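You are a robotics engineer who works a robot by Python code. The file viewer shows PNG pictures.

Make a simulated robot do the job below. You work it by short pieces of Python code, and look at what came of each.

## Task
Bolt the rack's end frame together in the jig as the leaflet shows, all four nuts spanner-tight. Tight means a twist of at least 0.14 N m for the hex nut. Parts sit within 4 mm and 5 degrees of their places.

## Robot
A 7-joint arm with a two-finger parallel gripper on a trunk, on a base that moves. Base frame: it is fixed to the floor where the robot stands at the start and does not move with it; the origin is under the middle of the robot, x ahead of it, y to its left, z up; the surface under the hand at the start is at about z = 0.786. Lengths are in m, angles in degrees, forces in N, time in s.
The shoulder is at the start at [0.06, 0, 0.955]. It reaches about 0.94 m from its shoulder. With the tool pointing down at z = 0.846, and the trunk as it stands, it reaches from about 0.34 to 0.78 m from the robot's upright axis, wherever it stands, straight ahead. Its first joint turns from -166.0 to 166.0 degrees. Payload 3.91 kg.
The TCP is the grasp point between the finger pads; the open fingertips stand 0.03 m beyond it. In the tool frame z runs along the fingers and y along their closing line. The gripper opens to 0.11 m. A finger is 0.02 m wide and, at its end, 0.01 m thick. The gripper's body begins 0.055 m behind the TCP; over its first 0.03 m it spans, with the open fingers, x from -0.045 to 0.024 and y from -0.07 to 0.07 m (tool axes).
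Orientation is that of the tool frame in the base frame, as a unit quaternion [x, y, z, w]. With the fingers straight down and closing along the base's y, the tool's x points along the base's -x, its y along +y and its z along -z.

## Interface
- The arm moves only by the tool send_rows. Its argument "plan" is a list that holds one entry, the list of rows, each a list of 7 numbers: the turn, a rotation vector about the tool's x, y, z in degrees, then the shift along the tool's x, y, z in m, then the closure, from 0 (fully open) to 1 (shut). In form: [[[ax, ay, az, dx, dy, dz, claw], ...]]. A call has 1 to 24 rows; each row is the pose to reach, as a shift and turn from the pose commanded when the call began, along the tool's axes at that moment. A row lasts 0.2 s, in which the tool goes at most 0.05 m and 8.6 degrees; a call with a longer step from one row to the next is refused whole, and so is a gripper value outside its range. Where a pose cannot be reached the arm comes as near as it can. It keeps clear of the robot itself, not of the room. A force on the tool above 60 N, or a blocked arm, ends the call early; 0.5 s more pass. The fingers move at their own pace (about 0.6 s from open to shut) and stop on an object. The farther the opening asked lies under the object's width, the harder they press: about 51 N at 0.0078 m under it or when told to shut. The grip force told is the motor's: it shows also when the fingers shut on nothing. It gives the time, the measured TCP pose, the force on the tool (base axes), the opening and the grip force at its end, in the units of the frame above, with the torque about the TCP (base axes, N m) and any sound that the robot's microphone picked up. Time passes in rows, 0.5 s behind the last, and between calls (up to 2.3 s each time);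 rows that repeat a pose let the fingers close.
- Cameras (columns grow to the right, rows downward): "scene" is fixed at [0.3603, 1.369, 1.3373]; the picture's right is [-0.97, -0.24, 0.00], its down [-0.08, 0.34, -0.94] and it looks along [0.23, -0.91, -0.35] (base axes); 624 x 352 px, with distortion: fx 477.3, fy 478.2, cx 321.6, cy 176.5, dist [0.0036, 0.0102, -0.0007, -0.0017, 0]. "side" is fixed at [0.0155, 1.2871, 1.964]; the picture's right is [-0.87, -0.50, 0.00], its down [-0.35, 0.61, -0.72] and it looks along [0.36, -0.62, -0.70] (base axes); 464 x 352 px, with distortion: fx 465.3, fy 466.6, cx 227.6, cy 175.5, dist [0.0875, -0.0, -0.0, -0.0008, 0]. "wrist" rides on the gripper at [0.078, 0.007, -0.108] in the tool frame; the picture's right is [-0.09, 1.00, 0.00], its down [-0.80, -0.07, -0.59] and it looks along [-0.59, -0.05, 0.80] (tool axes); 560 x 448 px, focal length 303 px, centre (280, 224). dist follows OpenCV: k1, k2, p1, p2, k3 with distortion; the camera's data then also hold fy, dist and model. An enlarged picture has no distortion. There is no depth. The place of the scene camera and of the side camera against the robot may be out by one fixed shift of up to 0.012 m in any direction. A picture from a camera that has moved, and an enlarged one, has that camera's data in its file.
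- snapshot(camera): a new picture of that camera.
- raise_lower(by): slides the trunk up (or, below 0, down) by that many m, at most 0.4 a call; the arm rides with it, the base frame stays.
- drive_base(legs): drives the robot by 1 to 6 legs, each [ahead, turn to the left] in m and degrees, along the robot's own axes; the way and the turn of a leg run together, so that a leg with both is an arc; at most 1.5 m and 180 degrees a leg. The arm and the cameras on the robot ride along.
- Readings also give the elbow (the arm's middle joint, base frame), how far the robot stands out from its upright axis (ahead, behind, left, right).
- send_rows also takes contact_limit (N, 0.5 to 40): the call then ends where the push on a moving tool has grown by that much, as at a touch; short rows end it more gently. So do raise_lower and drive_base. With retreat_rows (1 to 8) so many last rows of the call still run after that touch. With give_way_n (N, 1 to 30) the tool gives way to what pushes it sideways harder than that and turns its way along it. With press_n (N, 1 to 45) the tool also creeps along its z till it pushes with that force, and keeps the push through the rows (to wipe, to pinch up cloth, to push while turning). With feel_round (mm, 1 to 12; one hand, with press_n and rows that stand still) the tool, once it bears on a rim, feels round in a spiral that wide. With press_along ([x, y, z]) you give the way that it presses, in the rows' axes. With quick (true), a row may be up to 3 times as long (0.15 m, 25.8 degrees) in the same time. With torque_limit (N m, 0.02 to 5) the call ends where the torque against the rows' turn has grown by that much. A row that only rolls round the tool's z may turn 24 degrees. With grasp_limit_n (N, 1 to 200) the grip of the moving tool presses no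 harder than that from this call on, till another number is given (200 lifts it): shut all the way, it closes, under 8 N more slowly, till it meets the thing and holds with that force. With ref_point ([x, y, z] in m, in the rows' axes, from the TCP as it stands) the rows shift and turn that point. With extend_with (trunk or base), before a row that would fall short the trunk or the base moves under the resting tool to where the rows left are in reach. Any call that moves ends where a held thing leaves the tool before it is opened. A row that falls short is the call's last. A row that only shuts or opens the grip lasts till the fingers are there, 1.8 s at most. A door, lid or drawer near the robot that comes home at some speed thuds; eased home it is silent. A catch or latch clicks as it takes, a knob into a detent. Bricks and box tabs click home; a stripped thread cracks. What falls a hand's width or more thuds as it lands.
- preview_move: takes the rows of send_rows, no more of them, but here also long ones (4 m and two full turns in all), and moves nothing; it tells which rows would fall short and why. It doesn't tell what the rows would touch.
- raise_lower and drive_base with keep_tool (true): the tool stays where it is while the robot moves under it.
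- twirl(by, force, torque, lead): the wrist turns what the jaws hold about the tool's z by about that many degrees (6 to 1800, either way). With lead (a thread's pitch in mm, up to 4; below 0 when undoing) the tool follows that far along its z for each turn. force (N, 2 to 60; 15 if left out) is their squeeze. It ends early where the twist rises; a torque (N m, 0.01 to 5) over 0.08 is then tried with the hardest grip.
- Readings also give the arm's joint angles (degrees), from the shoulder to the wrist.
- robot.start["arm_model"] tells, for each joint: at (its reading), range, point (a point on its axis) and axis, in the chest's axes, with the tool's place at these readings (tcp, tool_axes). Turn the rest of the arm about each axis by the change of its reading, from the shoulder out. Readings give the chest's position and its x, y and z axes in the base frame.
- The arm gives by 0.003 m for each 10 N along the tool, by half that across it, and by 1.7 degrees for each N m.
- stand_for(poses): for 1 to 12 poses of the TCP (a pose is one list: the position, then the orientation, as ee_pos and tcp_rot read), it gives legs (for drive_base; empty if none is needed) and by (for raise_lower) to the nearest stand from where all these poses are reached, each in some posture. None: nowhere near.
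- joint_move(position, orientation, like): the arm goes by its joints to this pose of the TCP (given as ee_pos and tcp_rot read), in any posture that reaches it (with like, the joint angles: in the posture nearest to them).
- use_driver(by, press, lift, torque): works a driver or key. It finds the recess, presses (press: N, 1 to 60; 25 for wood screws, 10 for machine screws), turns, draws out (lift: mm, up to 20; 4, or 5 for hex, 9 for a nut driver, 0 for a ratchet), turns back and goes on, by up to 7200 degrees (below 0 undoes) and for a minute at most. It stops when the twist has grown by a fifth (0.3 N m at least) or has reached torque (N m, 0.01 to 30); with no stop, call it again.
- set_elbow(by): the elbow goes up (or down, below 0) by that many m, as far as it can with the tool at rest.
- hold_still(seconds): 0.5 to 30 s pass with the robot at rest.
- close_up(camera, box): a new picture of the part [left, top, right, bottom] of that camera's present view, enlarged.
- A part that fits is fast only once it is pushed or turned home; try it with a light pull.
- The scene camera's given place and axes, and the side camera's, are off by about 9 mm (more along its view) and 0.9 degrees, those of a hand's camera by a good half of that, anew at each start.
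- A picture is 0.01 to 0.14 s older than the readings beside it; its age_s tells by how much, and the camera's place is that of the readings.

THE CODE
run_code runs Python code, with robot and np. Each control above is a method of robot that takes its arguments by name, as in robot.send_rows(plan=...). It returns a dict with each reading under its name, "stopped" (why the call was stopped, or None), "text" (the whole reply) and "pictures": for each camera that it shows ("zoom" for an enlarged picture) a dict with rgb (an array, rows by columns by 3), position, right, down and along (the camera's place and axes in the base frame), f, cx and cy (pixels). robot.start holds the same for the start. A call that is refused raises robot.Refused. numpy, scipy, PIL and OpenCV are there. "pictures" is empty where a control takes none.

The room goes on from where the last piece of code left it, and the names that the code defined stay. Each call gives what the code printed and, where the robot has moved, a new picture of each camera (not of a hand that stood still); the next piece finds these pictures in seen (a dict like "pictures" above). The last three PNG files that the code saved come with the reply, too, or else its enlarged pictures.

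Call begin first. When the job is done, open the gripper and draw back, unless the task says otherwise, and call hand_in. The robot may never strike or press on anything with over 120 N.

Request:
begin()

```text
The code runs in /workdir/runs/start0.
time_s: 0.0
ee_pos: [0.3943, 0.0001, 1.087]
tcp_rot: [0.0, 1.0, 0.001, 0.0]
ft_force: [-0.1, -0.7, -0.8]
ft_torque: [0.0, -0.02, 0.02]
gripper_width: 0.1101
grip_force: 0.1
joint angles: [-1.9, -7.9, -1.7, 111.4, -0.2, 76.5, 0.2]
elbow: [0.0474, -0.0023, 1.3388]
trunk travel left (down, up): [-0.4, 0.21]
robot x, y, heading: [-0.0038, -0.0009, 0.3]
stands out: [0.439, 0.25, 0.258, 0.258]
chest position: [0.0, -0.0003, 0.9545]
chest axes: [[1.0, 0.0, 0.0], [0.0, 1.0, -0.0001], [0.0, 0.0001, 1.0]]
at 0 s; pictures: scene, wrist, side
```

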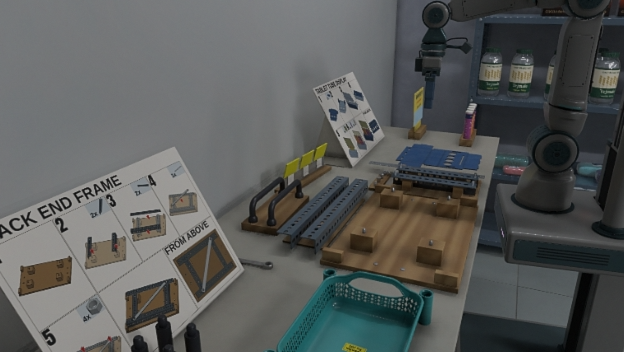

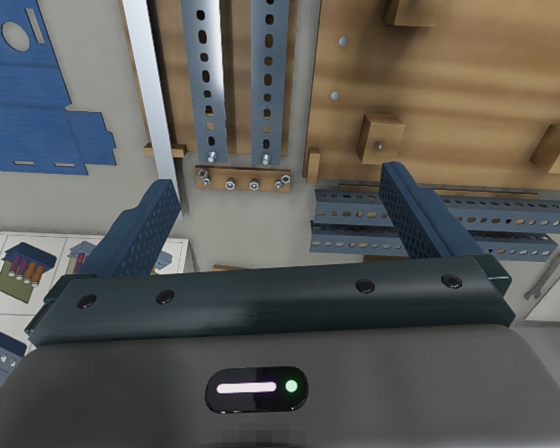

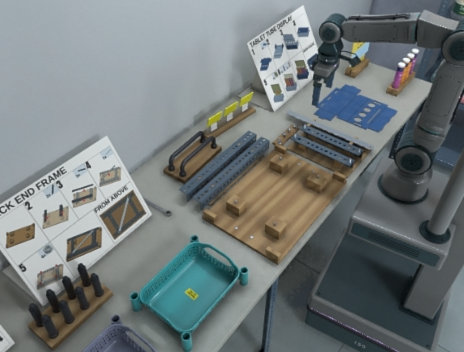

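```python
from PIL import Image
import json
def save(p,name):
    Image.fromarray(p['rgb']).save(name)
r=robot.close_up(camera='scene',box=[0,140,250,352]); save(r['pictures']['zoom'],'a.png'); print(r['text'])
r=robot.close_up(camera='side',box=[0,130,160,310]); save(r['pictures']['zoom'],'b.png')
print(robot.start.keys())
print(robot.start['arm_model'])
print(robot.start['text'])
```

```text
1.66 times; it has an f, cx and cy of its own
dict_keys(['stopped', 'text', 'time_s', 'ee_pos', 'tcp_rot', 'ft_force', 'ft_torque', 'gripper_width', 'grip_force', 'joint angles', 'elbow', 'trunk travel left (down, up)', 'robot x, y, heading', 'stands out', 'chest position', 'chest axes', 'pictures', 'arm_model'])
{'at': [-1.87, -7.91, -1.7, 111.42, -0.24, 76.49, 0.24], 'range': [[-164.0, 164.0], [-84.0, 118.0], [-147.0, 147.0], [2.0, 147.0], [-164.0, 164.0], [-115.0, 115.0], [-172.0, 172.0]], 'point': [[0.06, -0.0001, -0.1599], [0.06, -0.0001, 0.0001], [0.0443, -0.0006, 0.113], [0.0451, -0.0017, 0.3816], [0.1629, -0.0014, 0.3922], [0.3943, -0.0004, 0.3366], [0.3943, -0.0004, 0.2666]], 'axis': [[0.0, 0.0001, -1.0], [-0.0326, 0.9995, 0.0001], [-0.1376, -0.0046, 0.9905], [-0.0032, 1.0, 0.0042], [0.9723, 0.0041, -0.2337], [-0.0042, 1.0, 0.0], [0.0, 0.0, -1.0]], 'slides': [False, False, False, False, False, False, False], 'tcp': [0.3943, -0.0004, 0.1316], 'tool_axes': [[-1.0, 0.0, 0.0], [0.0, 1.0, 0.0], [0.0, 0.0, -1.0]]}
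time_s: 0.0
ee_pos: [0.3943, 0.0001, 1.087]
tcp_rot: [0.0, 1.0, 0.001, 0.0]
ft_force: [-0.1, -0.7, -0.8]
ft_torque: [0.0, -0.02, 0.02]
gripper_width: 0.1101
grip_force: 0.1
joint angles: [-1.9, -7.9, -1.7, 111.4, -0.2, 76.5, 0.2]
elbow: [0.0474, -0.0023, 1.3388]
trunk travel left (down, up): [-0.4, 0.21]
robot x, y, heading: [-0.0038, -0.0009, 0.3]
stands out: [0.439, 0.25, 0.258, 0.258]
chest position: [0.0, -0.0003, 0.9545]
chest axes: [[1.0, 0.0, 0.0], [0.0, 1.0, -0.0001], [0.0, 0.0001, 1.0]]
at 0 s; pictures: a.png, b.png
```

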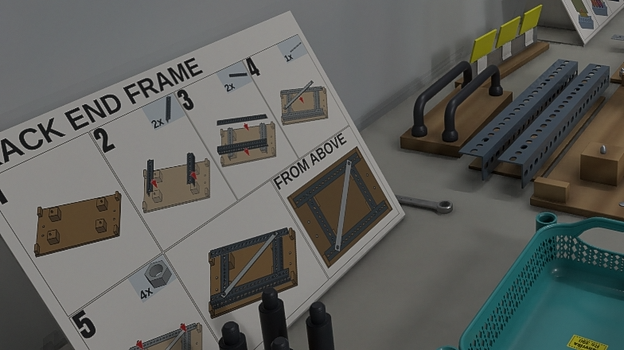

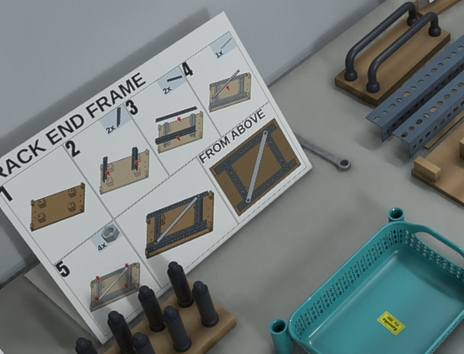

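```python
r=robot.close_up(camera='scene',box=[140,215,244,305]); save(r['pictures']['zoom'],'a.png'); print(r['text'])
r=robot.close_up(camera='scene',box=[60,165,210,275]); save(r['pictures']['zoom'],'b.png')
r=robot.close_up(camera='scene',box=[100,265,200,340]); save(r['pictures']['zoom'],'c.png')
```

```text
3.90 times; it has an f, cx and cy of its own
at 0 s; pictures: a.png, b.png, c.png
```

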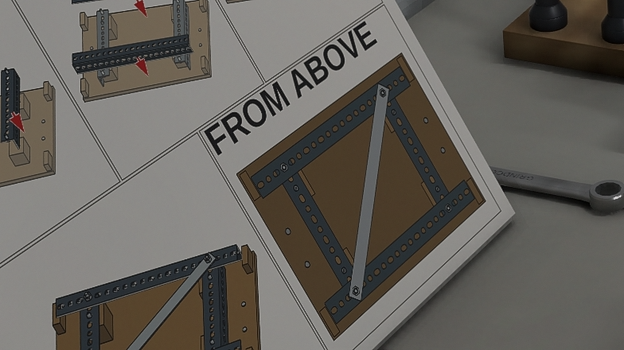

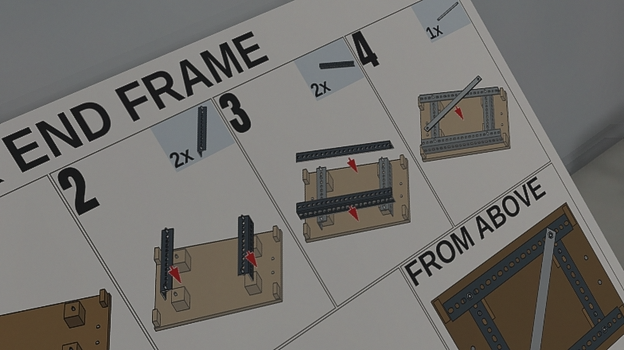

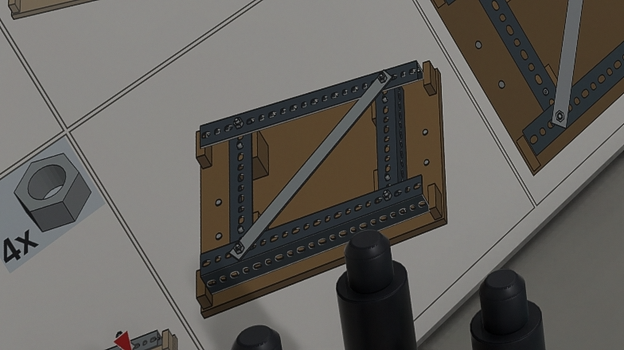

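```python
r=robot.close_up(camera='scene',box=[260,140,500,300]); save(r['pictures']['zoom'],'a.png'); print(r['text'])
r=robot.close_up(camera='side',box=[170,100,380,270]); save(r['pictures']['zoom'],'b.png')
r=robot.close_up(camera='wrist',box=[120,0,400,224]); save(r['pictures']['zoom'],'c.png')
```

```text
2.19 times; it has an f, cx and cy of its own
at 0 s; pictures: a.png, b.png, c.png
```

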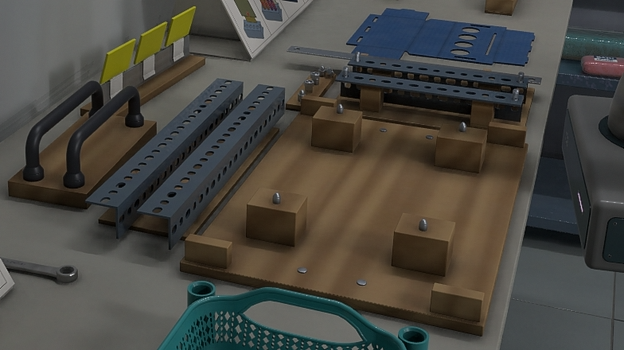

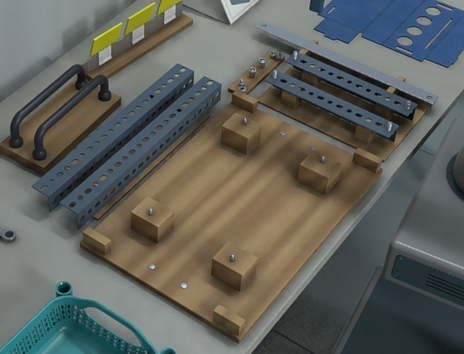

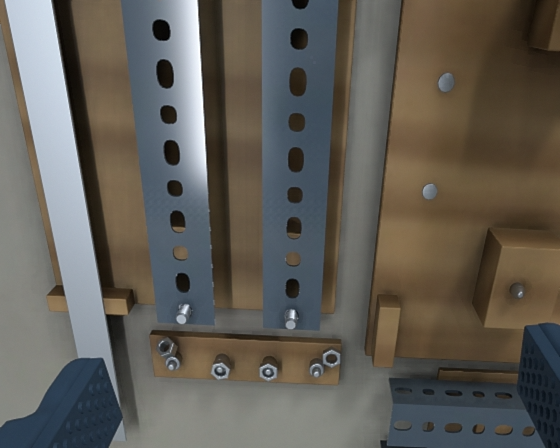

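```python
import cv2
def zoom(cam,box,name=None,gain=1.0):
    r=robot.close_up(camera=cam,box=[int(b) for b in box]); p=r['pictures']['zoom']
    if name:
        Image.fromarray(np.clip(p['rgb']*gain,0,255).astype(np.uint8)).save(name)
    return p
def big(p,name,s=2,gain=1.0):
    im=cv2.resize(np.clip(p['rgb']*gain,0,255).astype(np.uint8),None,fx=s,fy=s,interpolation=cv2.INTER_CUBIC)
    Image.fromarray(im).save(name)
big(zoom('scene',[165,228,245,303]),'a.png',2,1.8)
big(zoom('scene',[75,225,145,275]),'b.png',2,1.8)
big(zoom('scene',[118,200,180,248]),'c.png',2,1.8)
```

```text
at 0 s; pictures: a.png, b.png, c.png
```

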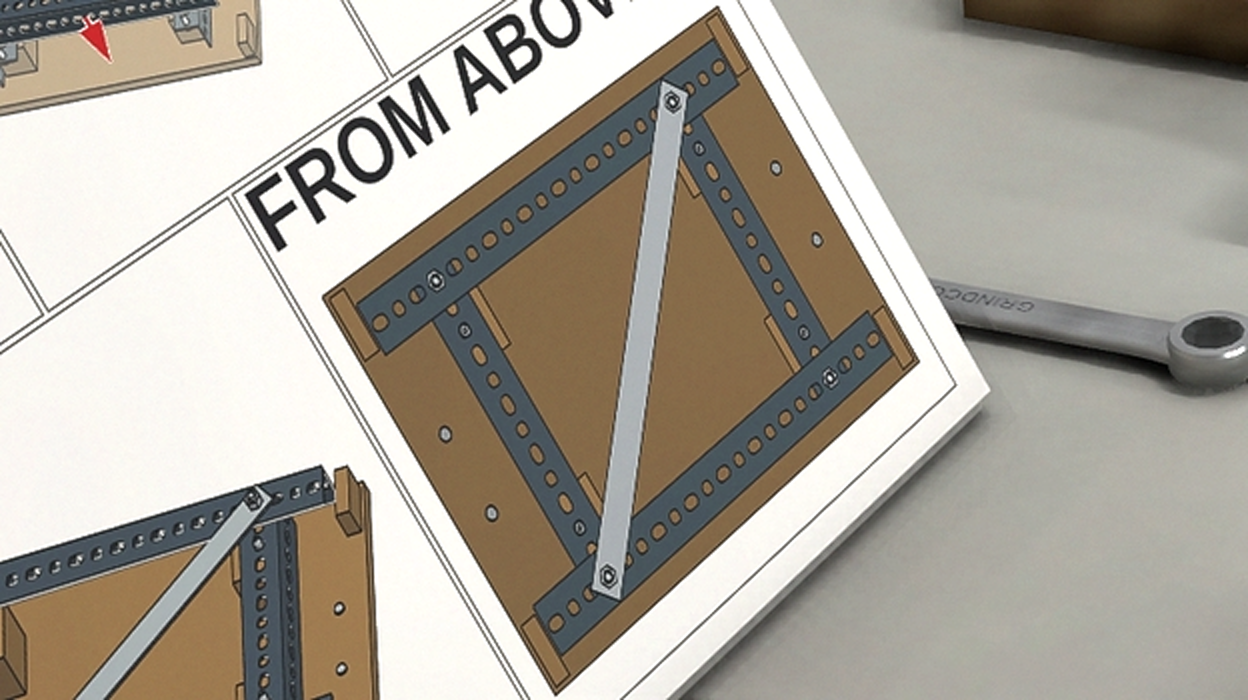

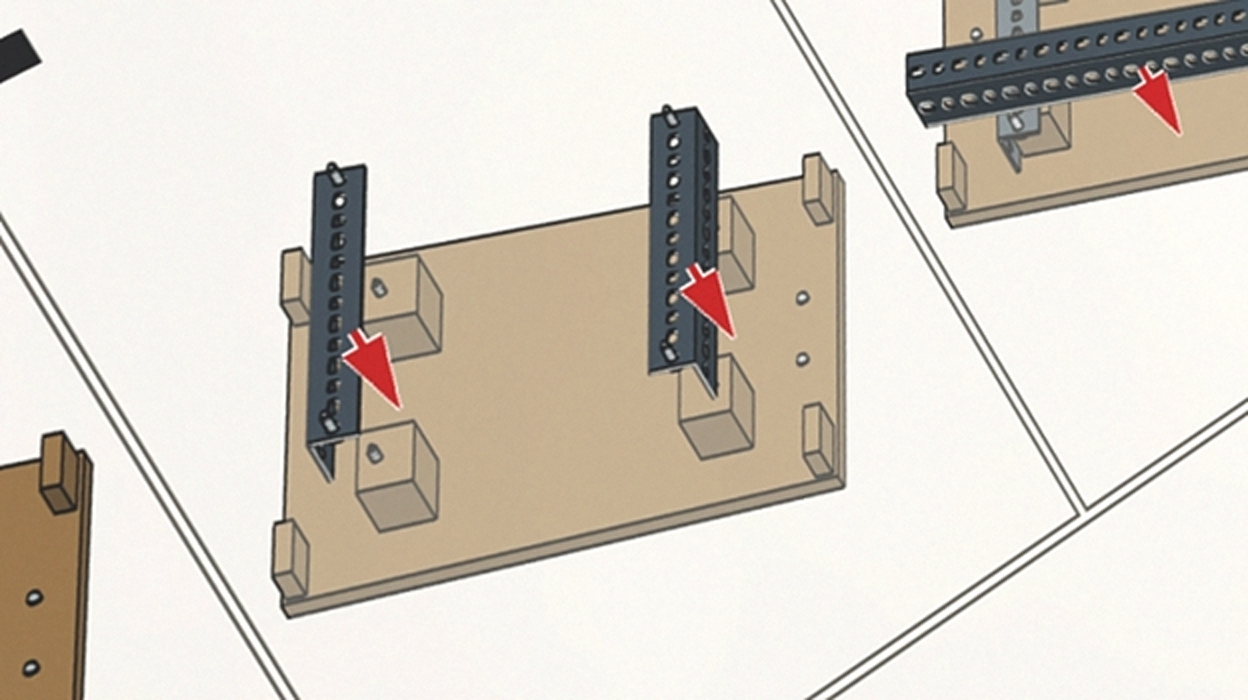

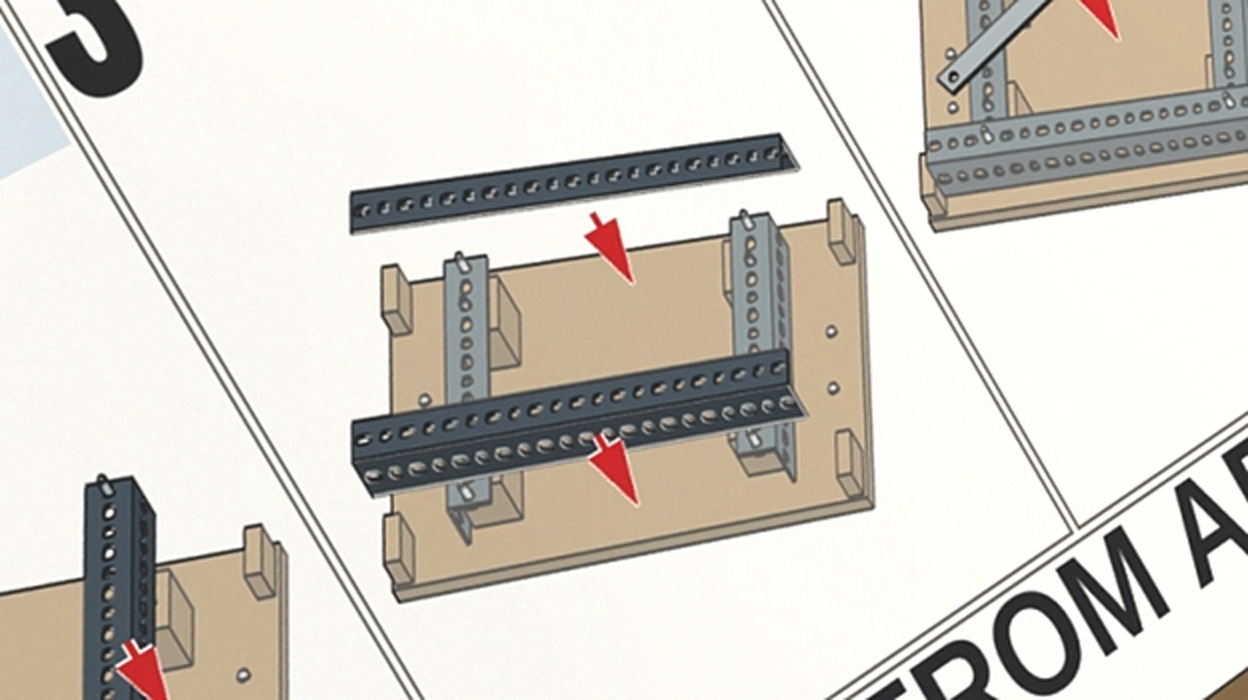

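```python
big(zoom('scene',[160,183,210,222]),'a.png',2,1.8)
big(zoom('side',[22,255,78,292]),'b.png',2,1.3)
big(zoom('scene',[112,272,192,338]),'c.png',2,1.8)
```

```text
at 0 s; pictures: a.png, b.png, c.png
```

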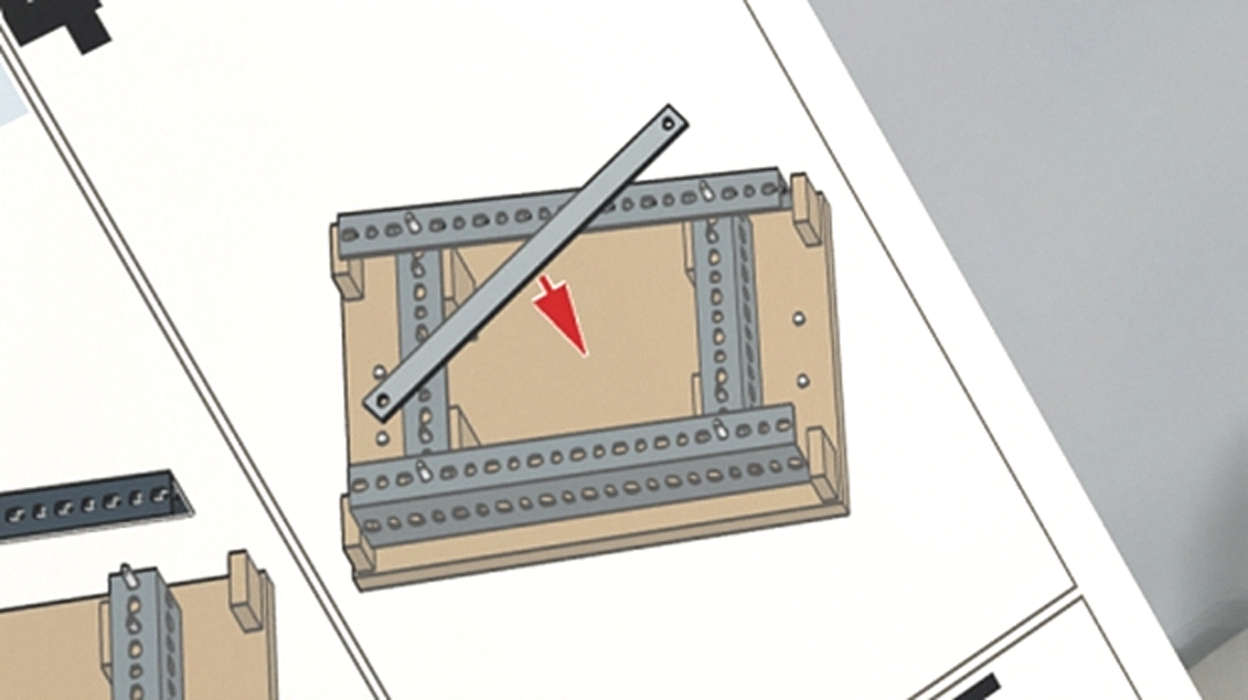

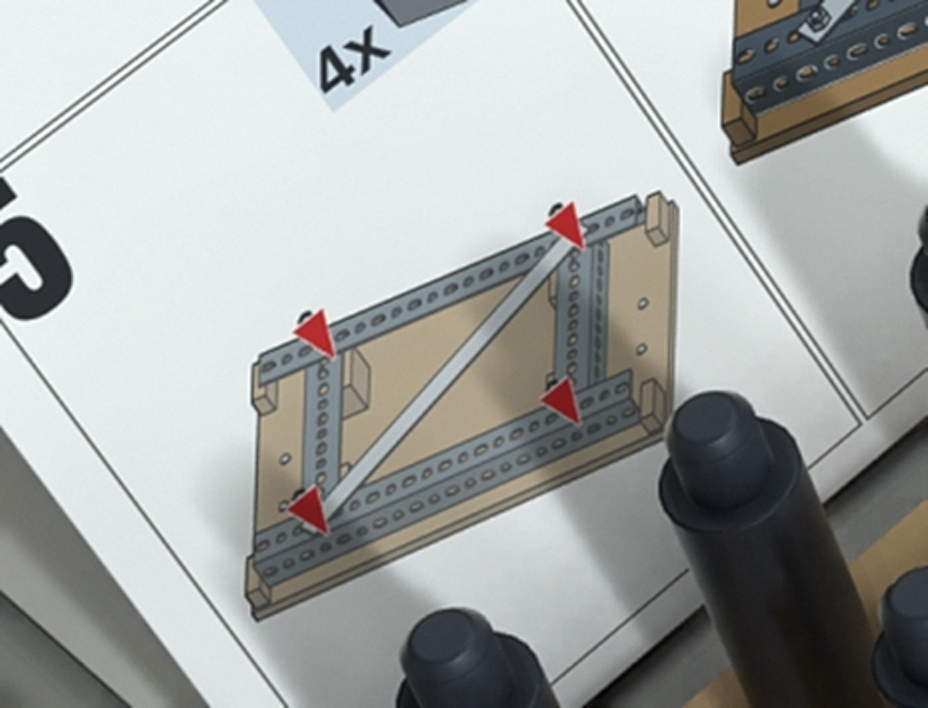

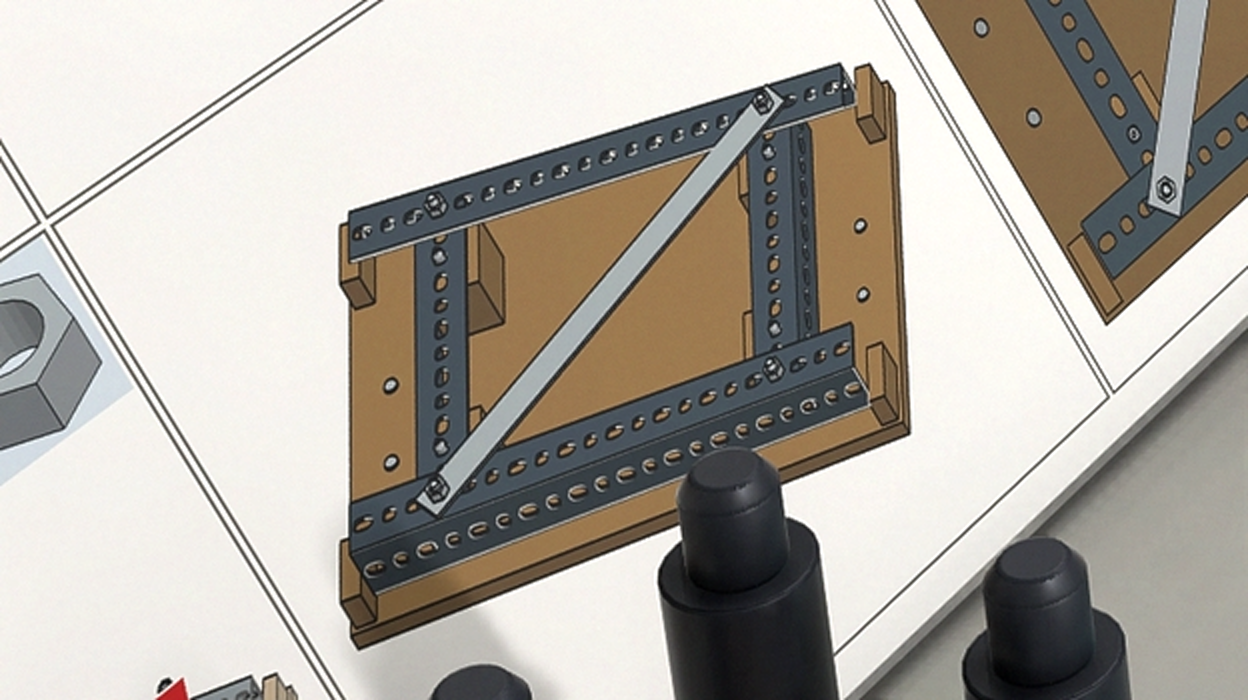

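```python
from scipy.spatial.transform import Rotation as Rot, Slerp
np.set_printoptions(precision=4,suppress=True,linewidth=150)
S=robot.start
print({k:S[k] for k in ['ee_pos','tcp_rot','ft_force','ft_torque']})
for c,p in S['pictures'].items(): print(c,{k:v for k,v in p.items() if k!='rgb'})
def ray(p,u,v):
    d=np.array(p['along'])+np.array(p['right'])*(u-p['cx'])/p['f']+np.array(p['down'])*(v-p['cy'])/p.get('fy',p['f'])
    return np.array(p['position']),d/np.linalg.norm(d)
def onz(p,u,v,z):
    o,d=ray(p,u,v); return o+d*(z-o[2])/d[2]
def tri(rays):
    A=np.zeros((3,3));b=np.zeros(3)
    for o,d in rays:
        M=np.eye(3)-np.outer(d,d);A+=M;b+=M@o
    X=np.linalg.solve(A,b)
    return X,[float(np.linalg.norm(np.cross(X-o,d))) for o,d in rays]
P=S['pictures']
for n,a,b in [('pin far left',(366,231),(238,195)),('pin near left',(430,242),(275,217)),('pin far right',(398,190),(281,154))]:
    print(n,tri([ray(P['scene'],*a),ray(P['side'],*b)]))
print(tri([ray(P['scene'],398,190),ray(P['side'],281,154),ray(P['wrist'],379,146)]))
for n,a in [('stud1',(211,158)),('stud2',(266,159)),('nut',(230,185))]:
    print(n,onz(P['wrist'],*a,0.83))
print('spanner',onz(P['side'],168,212,0.79),onz(P['scene'],268,265,0.79))
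```

```text
{'ee_pos': [0.3943, 0.0001, 1.087], 'tcp_rot': [0.0, 1.0, 0.001, 0.0], 'ft_force': [-0.1, -0.7, -0.8], 'ft_torque': [0.0, -0.02, 0.02]}
scene {'position': array([0.3603, 1.369 , 1.3373]), 'right': array([-0.9699, -0.2435,  0.    ]), 'down': array([-0.0845,  0.3367, -0.9378]), 'along': array([ 0.2284, -0.9096, -0.3472]), 'f': 477.3, 'cx': 321.6, 'cy': 176.5, 'fy': 478.2, 'dist': array([ 0.0036,  0.0102, -0.0007, -0.0017,  0.    ]), 'model': 'radial', 'age_s': 0.045}
wrist {'position': array([0.3168, 0.0083, 1.1952]), 'right': array([ 0.0884,  0.9961, -0.0003]), 'down': array([ 0.8018, -0.071 ,  0.5934]), 'along': array([ 0.5911, -0.0527, -0.8049]), 'f': 302.6, 'cx': 280.0, 'cy': 224.0, 'age_s': 0.045}
side {'position': array([0.0155, 1.2871, 1.964 ]), 'right': array([-0.8676, -0.4973,  0.    ]), 'down': array([-0.3473,  0.6058, -0.7158]), 'along': array([ 0.356 , -0.621 , -0.6983]), 'f': 465.3, 'cx': 227.6, 'cy': 175.5, 'fy': 466.6, 'dist': array([ 0.0875, -0.    , -0.    , -0.0008,  0.    ]), 'model': 'radial', 'age_s': 0.029}
pin far left (array([0.5154, 0.3341, 0.8156]), [0.007413919571571142, 0.007413919571571084])
pin near left (array([0.3628, 0.3661, 0.8224]), [0.007366561484789008, 0.007366561484788918])
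pin far right (array([0.4652, 0.0991, 0.8379]), [0.010784457692381802, 0.010784457692381719])
(array([0.4638, 0.1126, 0.8467]), [0.012569516194812605, 0.01009774877536235, 0.0033358006663798843])
stud1 [ 0.4716 -0.095   0.83  ]
stud2 [ 0.4793 -0.0244  0.83  ]
nut [ 0.5129 -0.0779  0.83  ]
spanner [0.7003 0.4935 0.79  ] [0.6984 0.5073 0.79  ]
at 0 s; pictures: none, as the robot has not moved
```

```python
class St: pass
st=St(); st.r=S; st.claw=0.0
def pose(r=None):
    r=r or st.r
    return np.array(r['ee_pos']),Rot.from_quat(r['tcp_rot'])
R0=Rot.from_quat([0,1,0,0])
def Rd(yaw=0,pitch=0,roll=0):
    # yaw about base z; pitch about tool y; roll about tool x
    return Rot.from_euler('z',yaw,degrees=True)*R0*Rot.from_euler('y',pitch,degrees=True)*Rot.from_euler('x',roll,degrees=True)
def brief(r=None):
    r=r or st.r
    p,R=pose(r); e=(R*R0.inv()).as_euler('xyz',degrees=True)
    print('t',r['time_s'],'p',p,'rpy',e.round(2),'F',r['ft_force'],'T',r['ft_torque'],'w',r['gripper_width'],'g',r['grip_force'],'stop',r['stopped'],{k:v for k,v in r.items() if 'sound' in k or 'heard' in k})
def send(rows,**kw):
    r=robot.send_rows(plan=[[[float(x) for x in row] for row in rows]],**kw); st.r=r; st.claw=float(rows[-1][6]); return r
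def mkrows(p1,R1,claw,step,astep,hold=0):
    p0,Ra=pose()
    dp=Ra.inv().apply(np.array(p1)-p0); dr=(Ra.inv()*R1).as_rotvec(degrees=True)
    n=int(max(1,np.ceil(np.linalg.norm(dp)/step),np.ceil(np.linalg.norm(dr)/astep)))
    rows=[list(dr*i/n)+list(dp*i/n)+[claw] for i in range(1,n+1)]
    return rows+[rows[-1]]*hold
def move(p1=None,R1=None,claw=None,step=0.03,astep=7,hold=0,v=True,**kw):
    if p1 is None: p1=pose()[0]
    if R1 is None: R1=pose()[1]
    if claw is None: claw=st.claw
    for it in range(8):
        rows=mkrows(p1,R1,claw,step,astep,hold)
        r=send(rows[:24],**kw)
        if r['stopped'] or len(rows)<=24: break
    if v: brief()
    return r
def snap(cam='wrist'):
    r=robot.snapshot(camera=cam); return r['pictures'][cam]
def W(w): return 1-w/0.11
r=move([0.36,0.22,1.087],Rd(0)); print(r['text']); print(r.keys())
```

```text
t 2.1 p [0.3616 0.2196 1.0841] rpy [0. 0. 0.] F [-0.1, -0.6, -1.2] T [0.03, 0.01, 0.05] w 0.1101 g 0.1 stop None {}
time_s: 2.1
ee_pos: [0.3616, 0.2196, 1.0841]
tcp_rot: [0.0, 1.0, 0.0, 0.0]
ft_force: [-0.1, -0.6, -1.2]
ft_torque: [0.03, 0.01, 0.05]
gripper_width: 0.1101
grip_force: 0.1
joint angles: [-16.0, -2.2, 19.5, 105.8, 0.7, 76.4, 35.3]
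elbow: [0.0749, 0.0203, 1.3368]
joints allow a turn about the tool's z of: [130.0, -200.0]
trunk travel left (down, up): [-0.4, 0.21]
robot x, y, heading: [-0.0038, -0.0009, 0.3]
stands out: [0.415, 0.25, 0.289, 0.258]
chest position: [0.0, -0.0004, 0.9545]
chest axes: [[1.0, 0.0, 0.0], [0.0, 1.0, 0.0], [0.0, 0.0, 1.0]]
dict_keys(['stopped', 'text', 'time_s', 'ee_pos', 'tcp_rot', 'ft_force', 'ft_torque', 'gripper_width', 'grip_force', 'joint angles', 'elbow', "joints allow a turn about the tool's z of", 'trunk travel left (down, up)', 'robot x, y, heading', 'stands out', 'chest position', 'chest axes', 'pictures'])
at 2 s; pictures: scene, wrist, side
```

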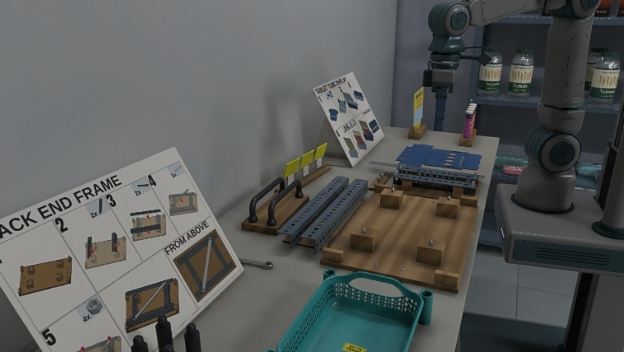

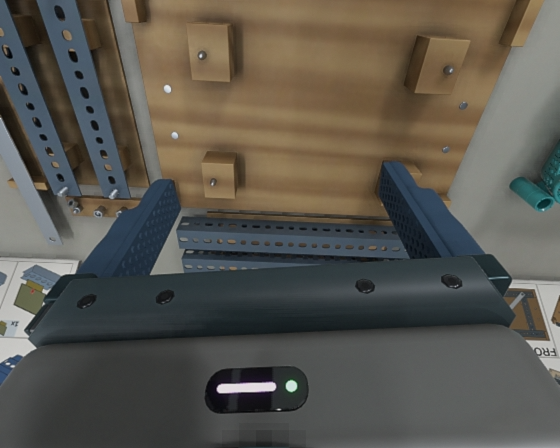

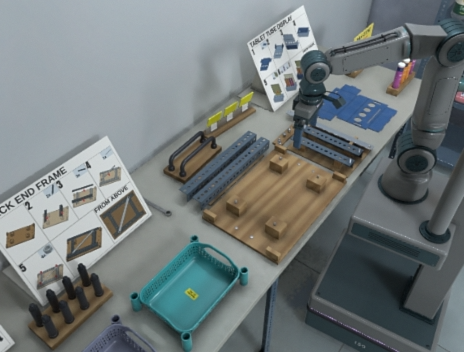

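```python
import time, pickle
views=[]
def grab(tag='',boxes=None):
    p=snap('wrist'); pp,R=pose()
    v=dict(tag=tag,p=pp,R=R,pic=p,z=[])
    for b in (boxes or []):
        v['z'].append(zoom('wrist',b))
    views.append(v); return v
t0=time.time()
v=grab('a',[[0,0,280,224],[280,0,560,224]])
print(time.time()-t0)
for z in v['z']: print({k:x for k,x in z.items() if k!='rgb'},z['rgb'].shape)
print({k:x for k,x in v['pic'].items() if k!='rgb'})
save(v['z'][0],'a.png');save(v['z'][1],'b.png')
for pos,yaw in [([0.45,0.1,1.02],90),([0.45,0.1,1.02],-90),([0.45,0.1,1.02],180),([0.30,0.22,0.85],90),([0.29,0.2,0.85],0),([0.31,-0.02,0.85],0)]:
    q=Rd(yaw).as_quat()
    print(pos,yaw,robot.stand_for(poses=[list(pos)+[float(x) for x in q]])['text'])
```

```text
2.56465220451355
{'position': array([0.2819, 0.2265, 1.193 ]), 'right': array([ 0.0881,  0.9961, -0.0024]), 'down': array([ 0.8012, -0.0694,  0.5943]), 'along': array([ 0.5918, -0.0543, -0.8042]), 'f': 605.1, 'cx': 560.0, 'cy': 448.0, 'age_s': 0.044} (448, 560, 3)
{'position': array([0.2819, 0.2265, 1.193 ]), 'right': array([ 0.0881,  0.9961, -0.0024]), 'down': array([ 0.8012, -0.0694,  0.5943]), 'along': array([ 0.5918, -0.0543, -0.8042]), 'f': 605.1, 'cx': 0.0, 'cy': 448.0, 'age_s': 0.044} (448, 560, 3)
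{'position': array([0.2819, 0.2265, 1.193 ]), 'right': array([ 0.0881,  0.9961, -0.0024]), 'down': array([ 0.8012, -0.0694,  0.5943]), 'along': array([ 0.5918, -0.0543, -0.8042]), 'f': 302.6, 'cx': 280.0, 'cy': 224.0, 'age_s': 0.044}
[0.45, 0.1, 1.02] 90 legs: []
by: 0.0
[0.45, 0.1, 1.02] -90 legs: []
by: 0.0
[0.45, 0.1, 1.02] 180 legs: []
by: 0.0
[0.3, 0.22, 0.85] 90 legs: []
by: 0.0
[0.29, 0.2, 0.85] 0 legs: []
by: 0.0
[0.31, -0.02, 0.85] 0 legs: []
by: -0.1
at 2 s; pictures: scene, wrist, side, a.png, b.png
```

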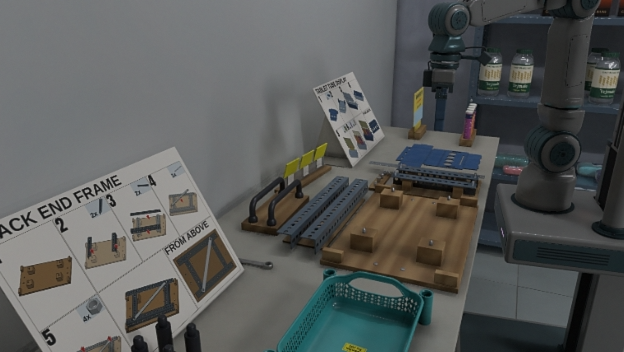

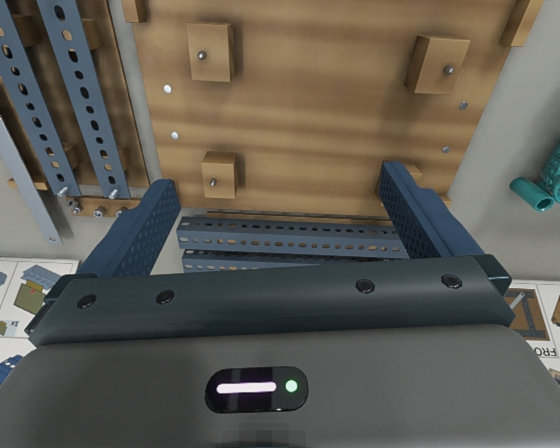

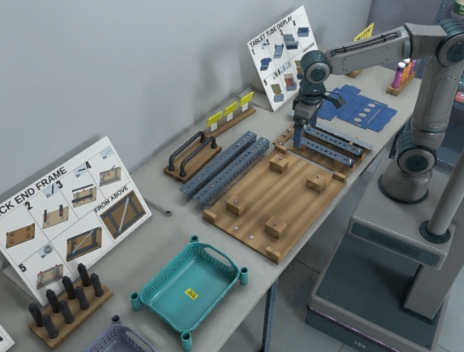

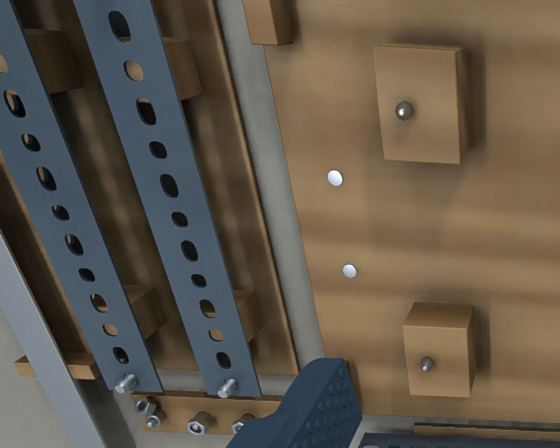

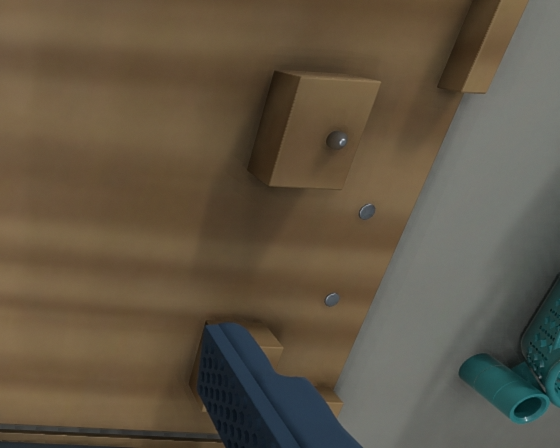

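```python
B2=[[0,0,280,224],[280,0,560,224],[140,0,420,224]]
plan=[([0.42,0.03,1.0],0,0),([0.42,0.03,1.0],45,0),([0.42,0.03,1.0],90,0),([0.42,0.02,1.0],135,0),([0.42,0.02,1.0],180,0)]
for pos,yaw,pt in plan:
    r=move(pos,Rd(yaw,pt),hold=2); print(r['joint angles'],r["joints allow a turn about the tool's z of"])
    if r['stopped']: break
    v=grab(f'y{yaw}',B2)
save(views[-1]['z'][2],'a.png');save(views[-3]['z'][2],'b.png');save(views[-5]['z'][2],'c.png')
```

```text
t 4.2 p [0.4182 0.0293 1.0027] rpy [0.11 0.   0.  ] F [-0.6, 0.2, -0.4] T [0.01, -0.01, 0.03] w 0.1101 g 0.0 stop None {}
[-1.9, -0.9, 2.6, 118.3, 0.1, 62.6, 4.5] [160.0, -170.0]
t 6.1 p [0.4212 0.0292 1.0014] rpy [ 0.19  0.17 45.28] F [0.1, -0.6, -1.0] T [0.02, 0.03, 0.0] w 0.1101 g 0.1 stop None {}
[-2.3, -0.5, 2.4, 118.3, 0.0, 62.2, -40.6] [210.0, -130.0]
t 8.0 p [0.4187 0.0315 0.9995] rpy [-0.24  0.24 89.68] F [-0.7, 0.9, -0.1] T [-0.01, -0.01, 0.0] w 0.1101 g 0.1 stop None {}
[-2.8, -0.7, 2.3, 118.8, -0.4, 61.7, -84.4] [250.0, -80.0]
t 9.9 p [0.4216 0.0211 0.9987] rpy [  0.02   0.26 135.33] F [0.0, -0.5, -0.3] T [0.0, 0.01, -0.02] w 0.1101 g 0.0 stop None {}
[-2.3, -0.5, 1.0, 118.6, -0.2, 61.9, -131.8] [300.0, -40.0]
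t 14.8 p [0.4191 0.0174 0.9982] rpy [ -0.34  -0.11 179.89] F [-0.1, 0.5, 0.0] T [-0.02, -0.04, 0.04] w 0.1101 g 0.1 stop None {}
[-104.6, -36.1, -76.0, 118.6, -36.0, 74.7, -137.4] [340.0, -60.0]
at 15 s; pictures: scene, wrist, side, a.png, b.png, c.png
```

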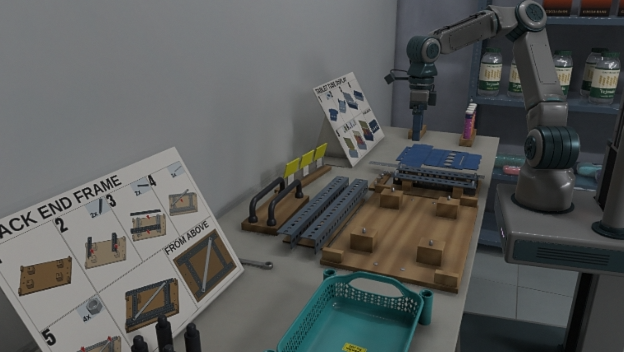

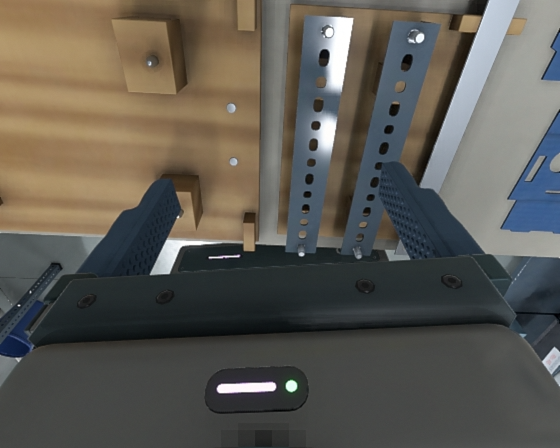

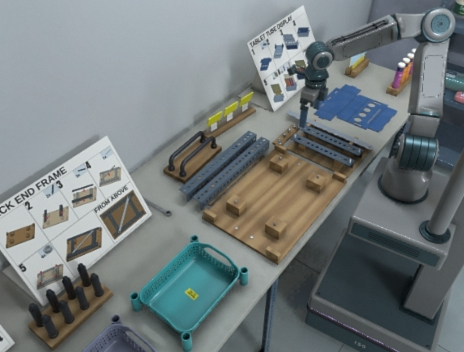

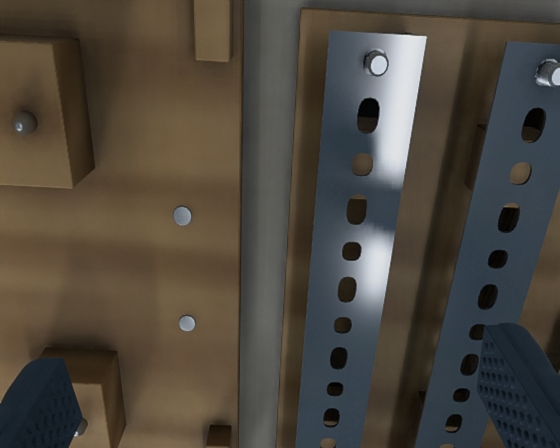

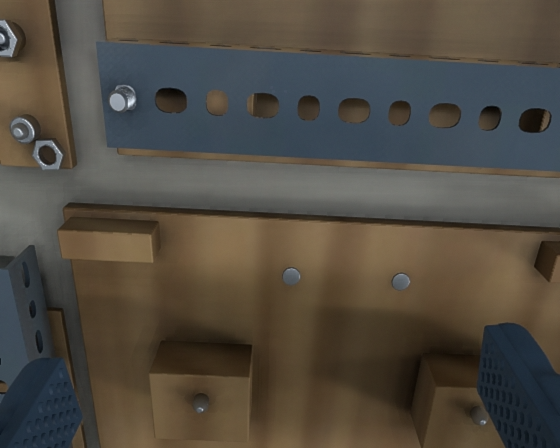

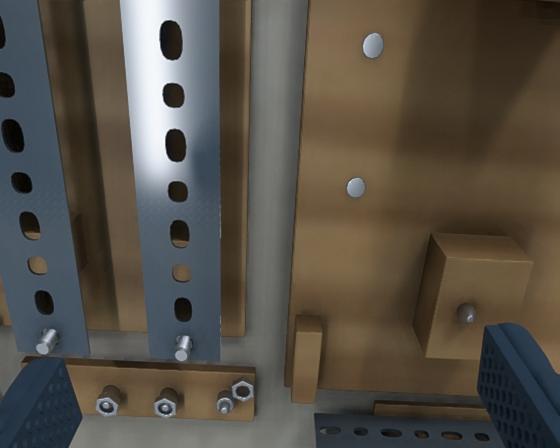

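```python
r=move([0.42,0.02,1.02],Rd(90)); print(r['joint angles'])
r=move([0.42,0.02,1.02],Rd(0)); print(r['joint angles'])
r=robot.joint_move(position=[0.42,0.02,1.02],orientation=[0,1,0,0],like=[0,0,0,118,0,62,0]); st.r=r; brief(); print(r['joint angles'])
plan=[([0.42,0.0,1.0],-45,0),([0.42,0.0,1.0],-90,0),([0.42,0.0,1.0],-135,0)]
for pos,yaw,pt in plan:
    r=move(pos,Rd(yaw,pt),hold=2); print(r['joint angles'],r["joints allow a turn about the tool's z of"])
    if r['stopped']: break
    v=grab(f'y{yaw}',B2)
save(views[-1]['z'][2],'a.png');save(views[-2]['z'][2],'b.png');save(views[-3]['z'][2],'c.png')
```

```text
t 17.8 p [0.4197 0.0221 1.0228] rpy [-0.24  0.08 89.84] F [0.2, -0.5, 0.8] T [-0.02, 0.0, -0.02] w 0.1101 g 0.0 stop None {}
[-86.3, -10.1, -75.6, 116.1, -10.7, 66.7, -74.7]
t 20.7 p [0.4188 0.0196 1.0199] rpy [-0.12  0.23 -0.23] F [-0.2, 0.4, 0.3] T [-0.05, 0.0, 0.0] w 0.1101 g 0.0 stop None {}
[-67.4, -3.7, -61.8, 116.3, -3.7, 65.7, 7.4]
t 23.5 p [0.4206 0.0203 1.0193] rpy [-0.11  0.11  0.23] F [0.1, 0.2, 0.2] T [0.02, -0.02, -0.02] w 0.1101 g 0.0 stop None {}
[-21.9, -1.8, -18.3, 116.1, -0.6, 65.7, 3.7]
t 25.5 p [0.4198 0.0001 0.9994] rpy [  0.26  -0.02 -45.28] F [-0.5, 0.4, 0.2] T [-0.01, 0.03, 0.04] w 0.1101 g 0.0 stop None {}
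[-18.8, -0.9, -18.7, 118.8, -0.2, 62.0, 45.5] [120.0, -210.0]
t 27.4 p [ 0.4202 -0.0011  1.0012] rpy [  0.16   0.   -90.24] F [-0.4, -0.9, -0.6] T [0.01, -0.03, 0.02] w 0.1101 g 0.1 stop None {}
[-17.7, -0.9, -17.6, 118.6, -0.3, 62.2, 90.5] [80.0, -260.0]
t 29.3 p [ 0.4186 -0.0002  1.    ] rpy [   0.      0.   -134.57] F [0.4, 0.8, 0.0] T [0.02, 0.02, 0.0] w 0.1101 g 0.0 stop None {}
[-16.6, -0.9, -16.4, 118.7, -0.3, 62.1, 135.1] [30.0, -300.0]
at 29 s; pictures: scene, wrist, side, a.png, b.png, c.png
```

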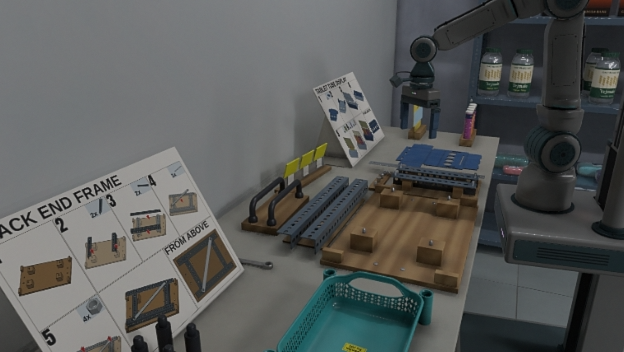

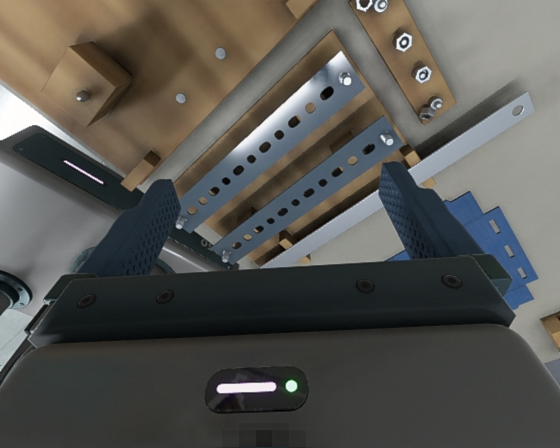

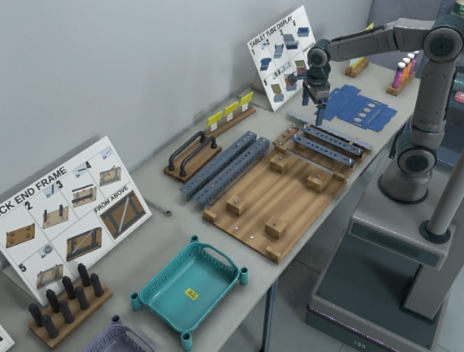

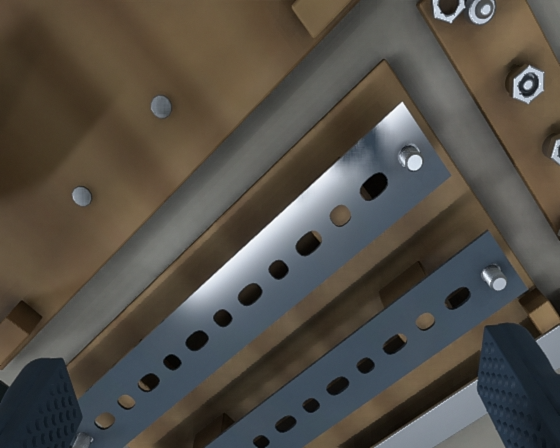

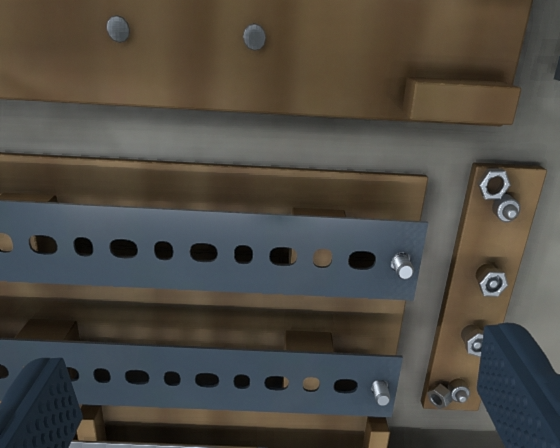

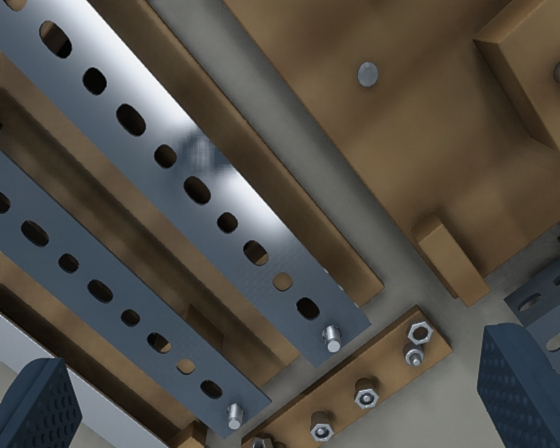

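```python
r=move([0.50,-0.07,1.0],Rd(-90)); 
r=move([0.50,-0.07,0.92],Rd(-90),hold=2); v=grab('n-90',B2)
big(zoom('wrist',[190,0,400,224]),'a.png',2,1.3)
r=move([0.52,-0.07,0.92],Rd(0),hold=2); v=grab('n0',B2)
big(zoom('wrist',[170,40,400,224]),'b.png',2,1.3)
```

```text
t 31.3 p [ 0.5007 -0.0675  0.9997] rpy [ -0.41   0.08 -89.84] F [0.2, 0.3, -0.6] T [0.03, -0.01, 0.01] w 0.1101 g 0.1 stop None {}
t 32.3 p [ 0.4996 -0.0739  0.9196] rpy [  0.16  -0.32 -90.49] F [1.1, 0.7, -0.2] T [0.03, 0.0, 0.01] w 0.1101 g 0.1 stop None {}
t 35.4 p [ 0.522  -0.0682  0.9193] rpy [ 0.23 -0.    0.34] F [-0.6, 0.0, 0.1] T [-0.02, 0.01, 0.05] w 0.1101 g 0.2 stop None {}
at 35 s; pictures: scene, wrist, side, a.png, b.png
```

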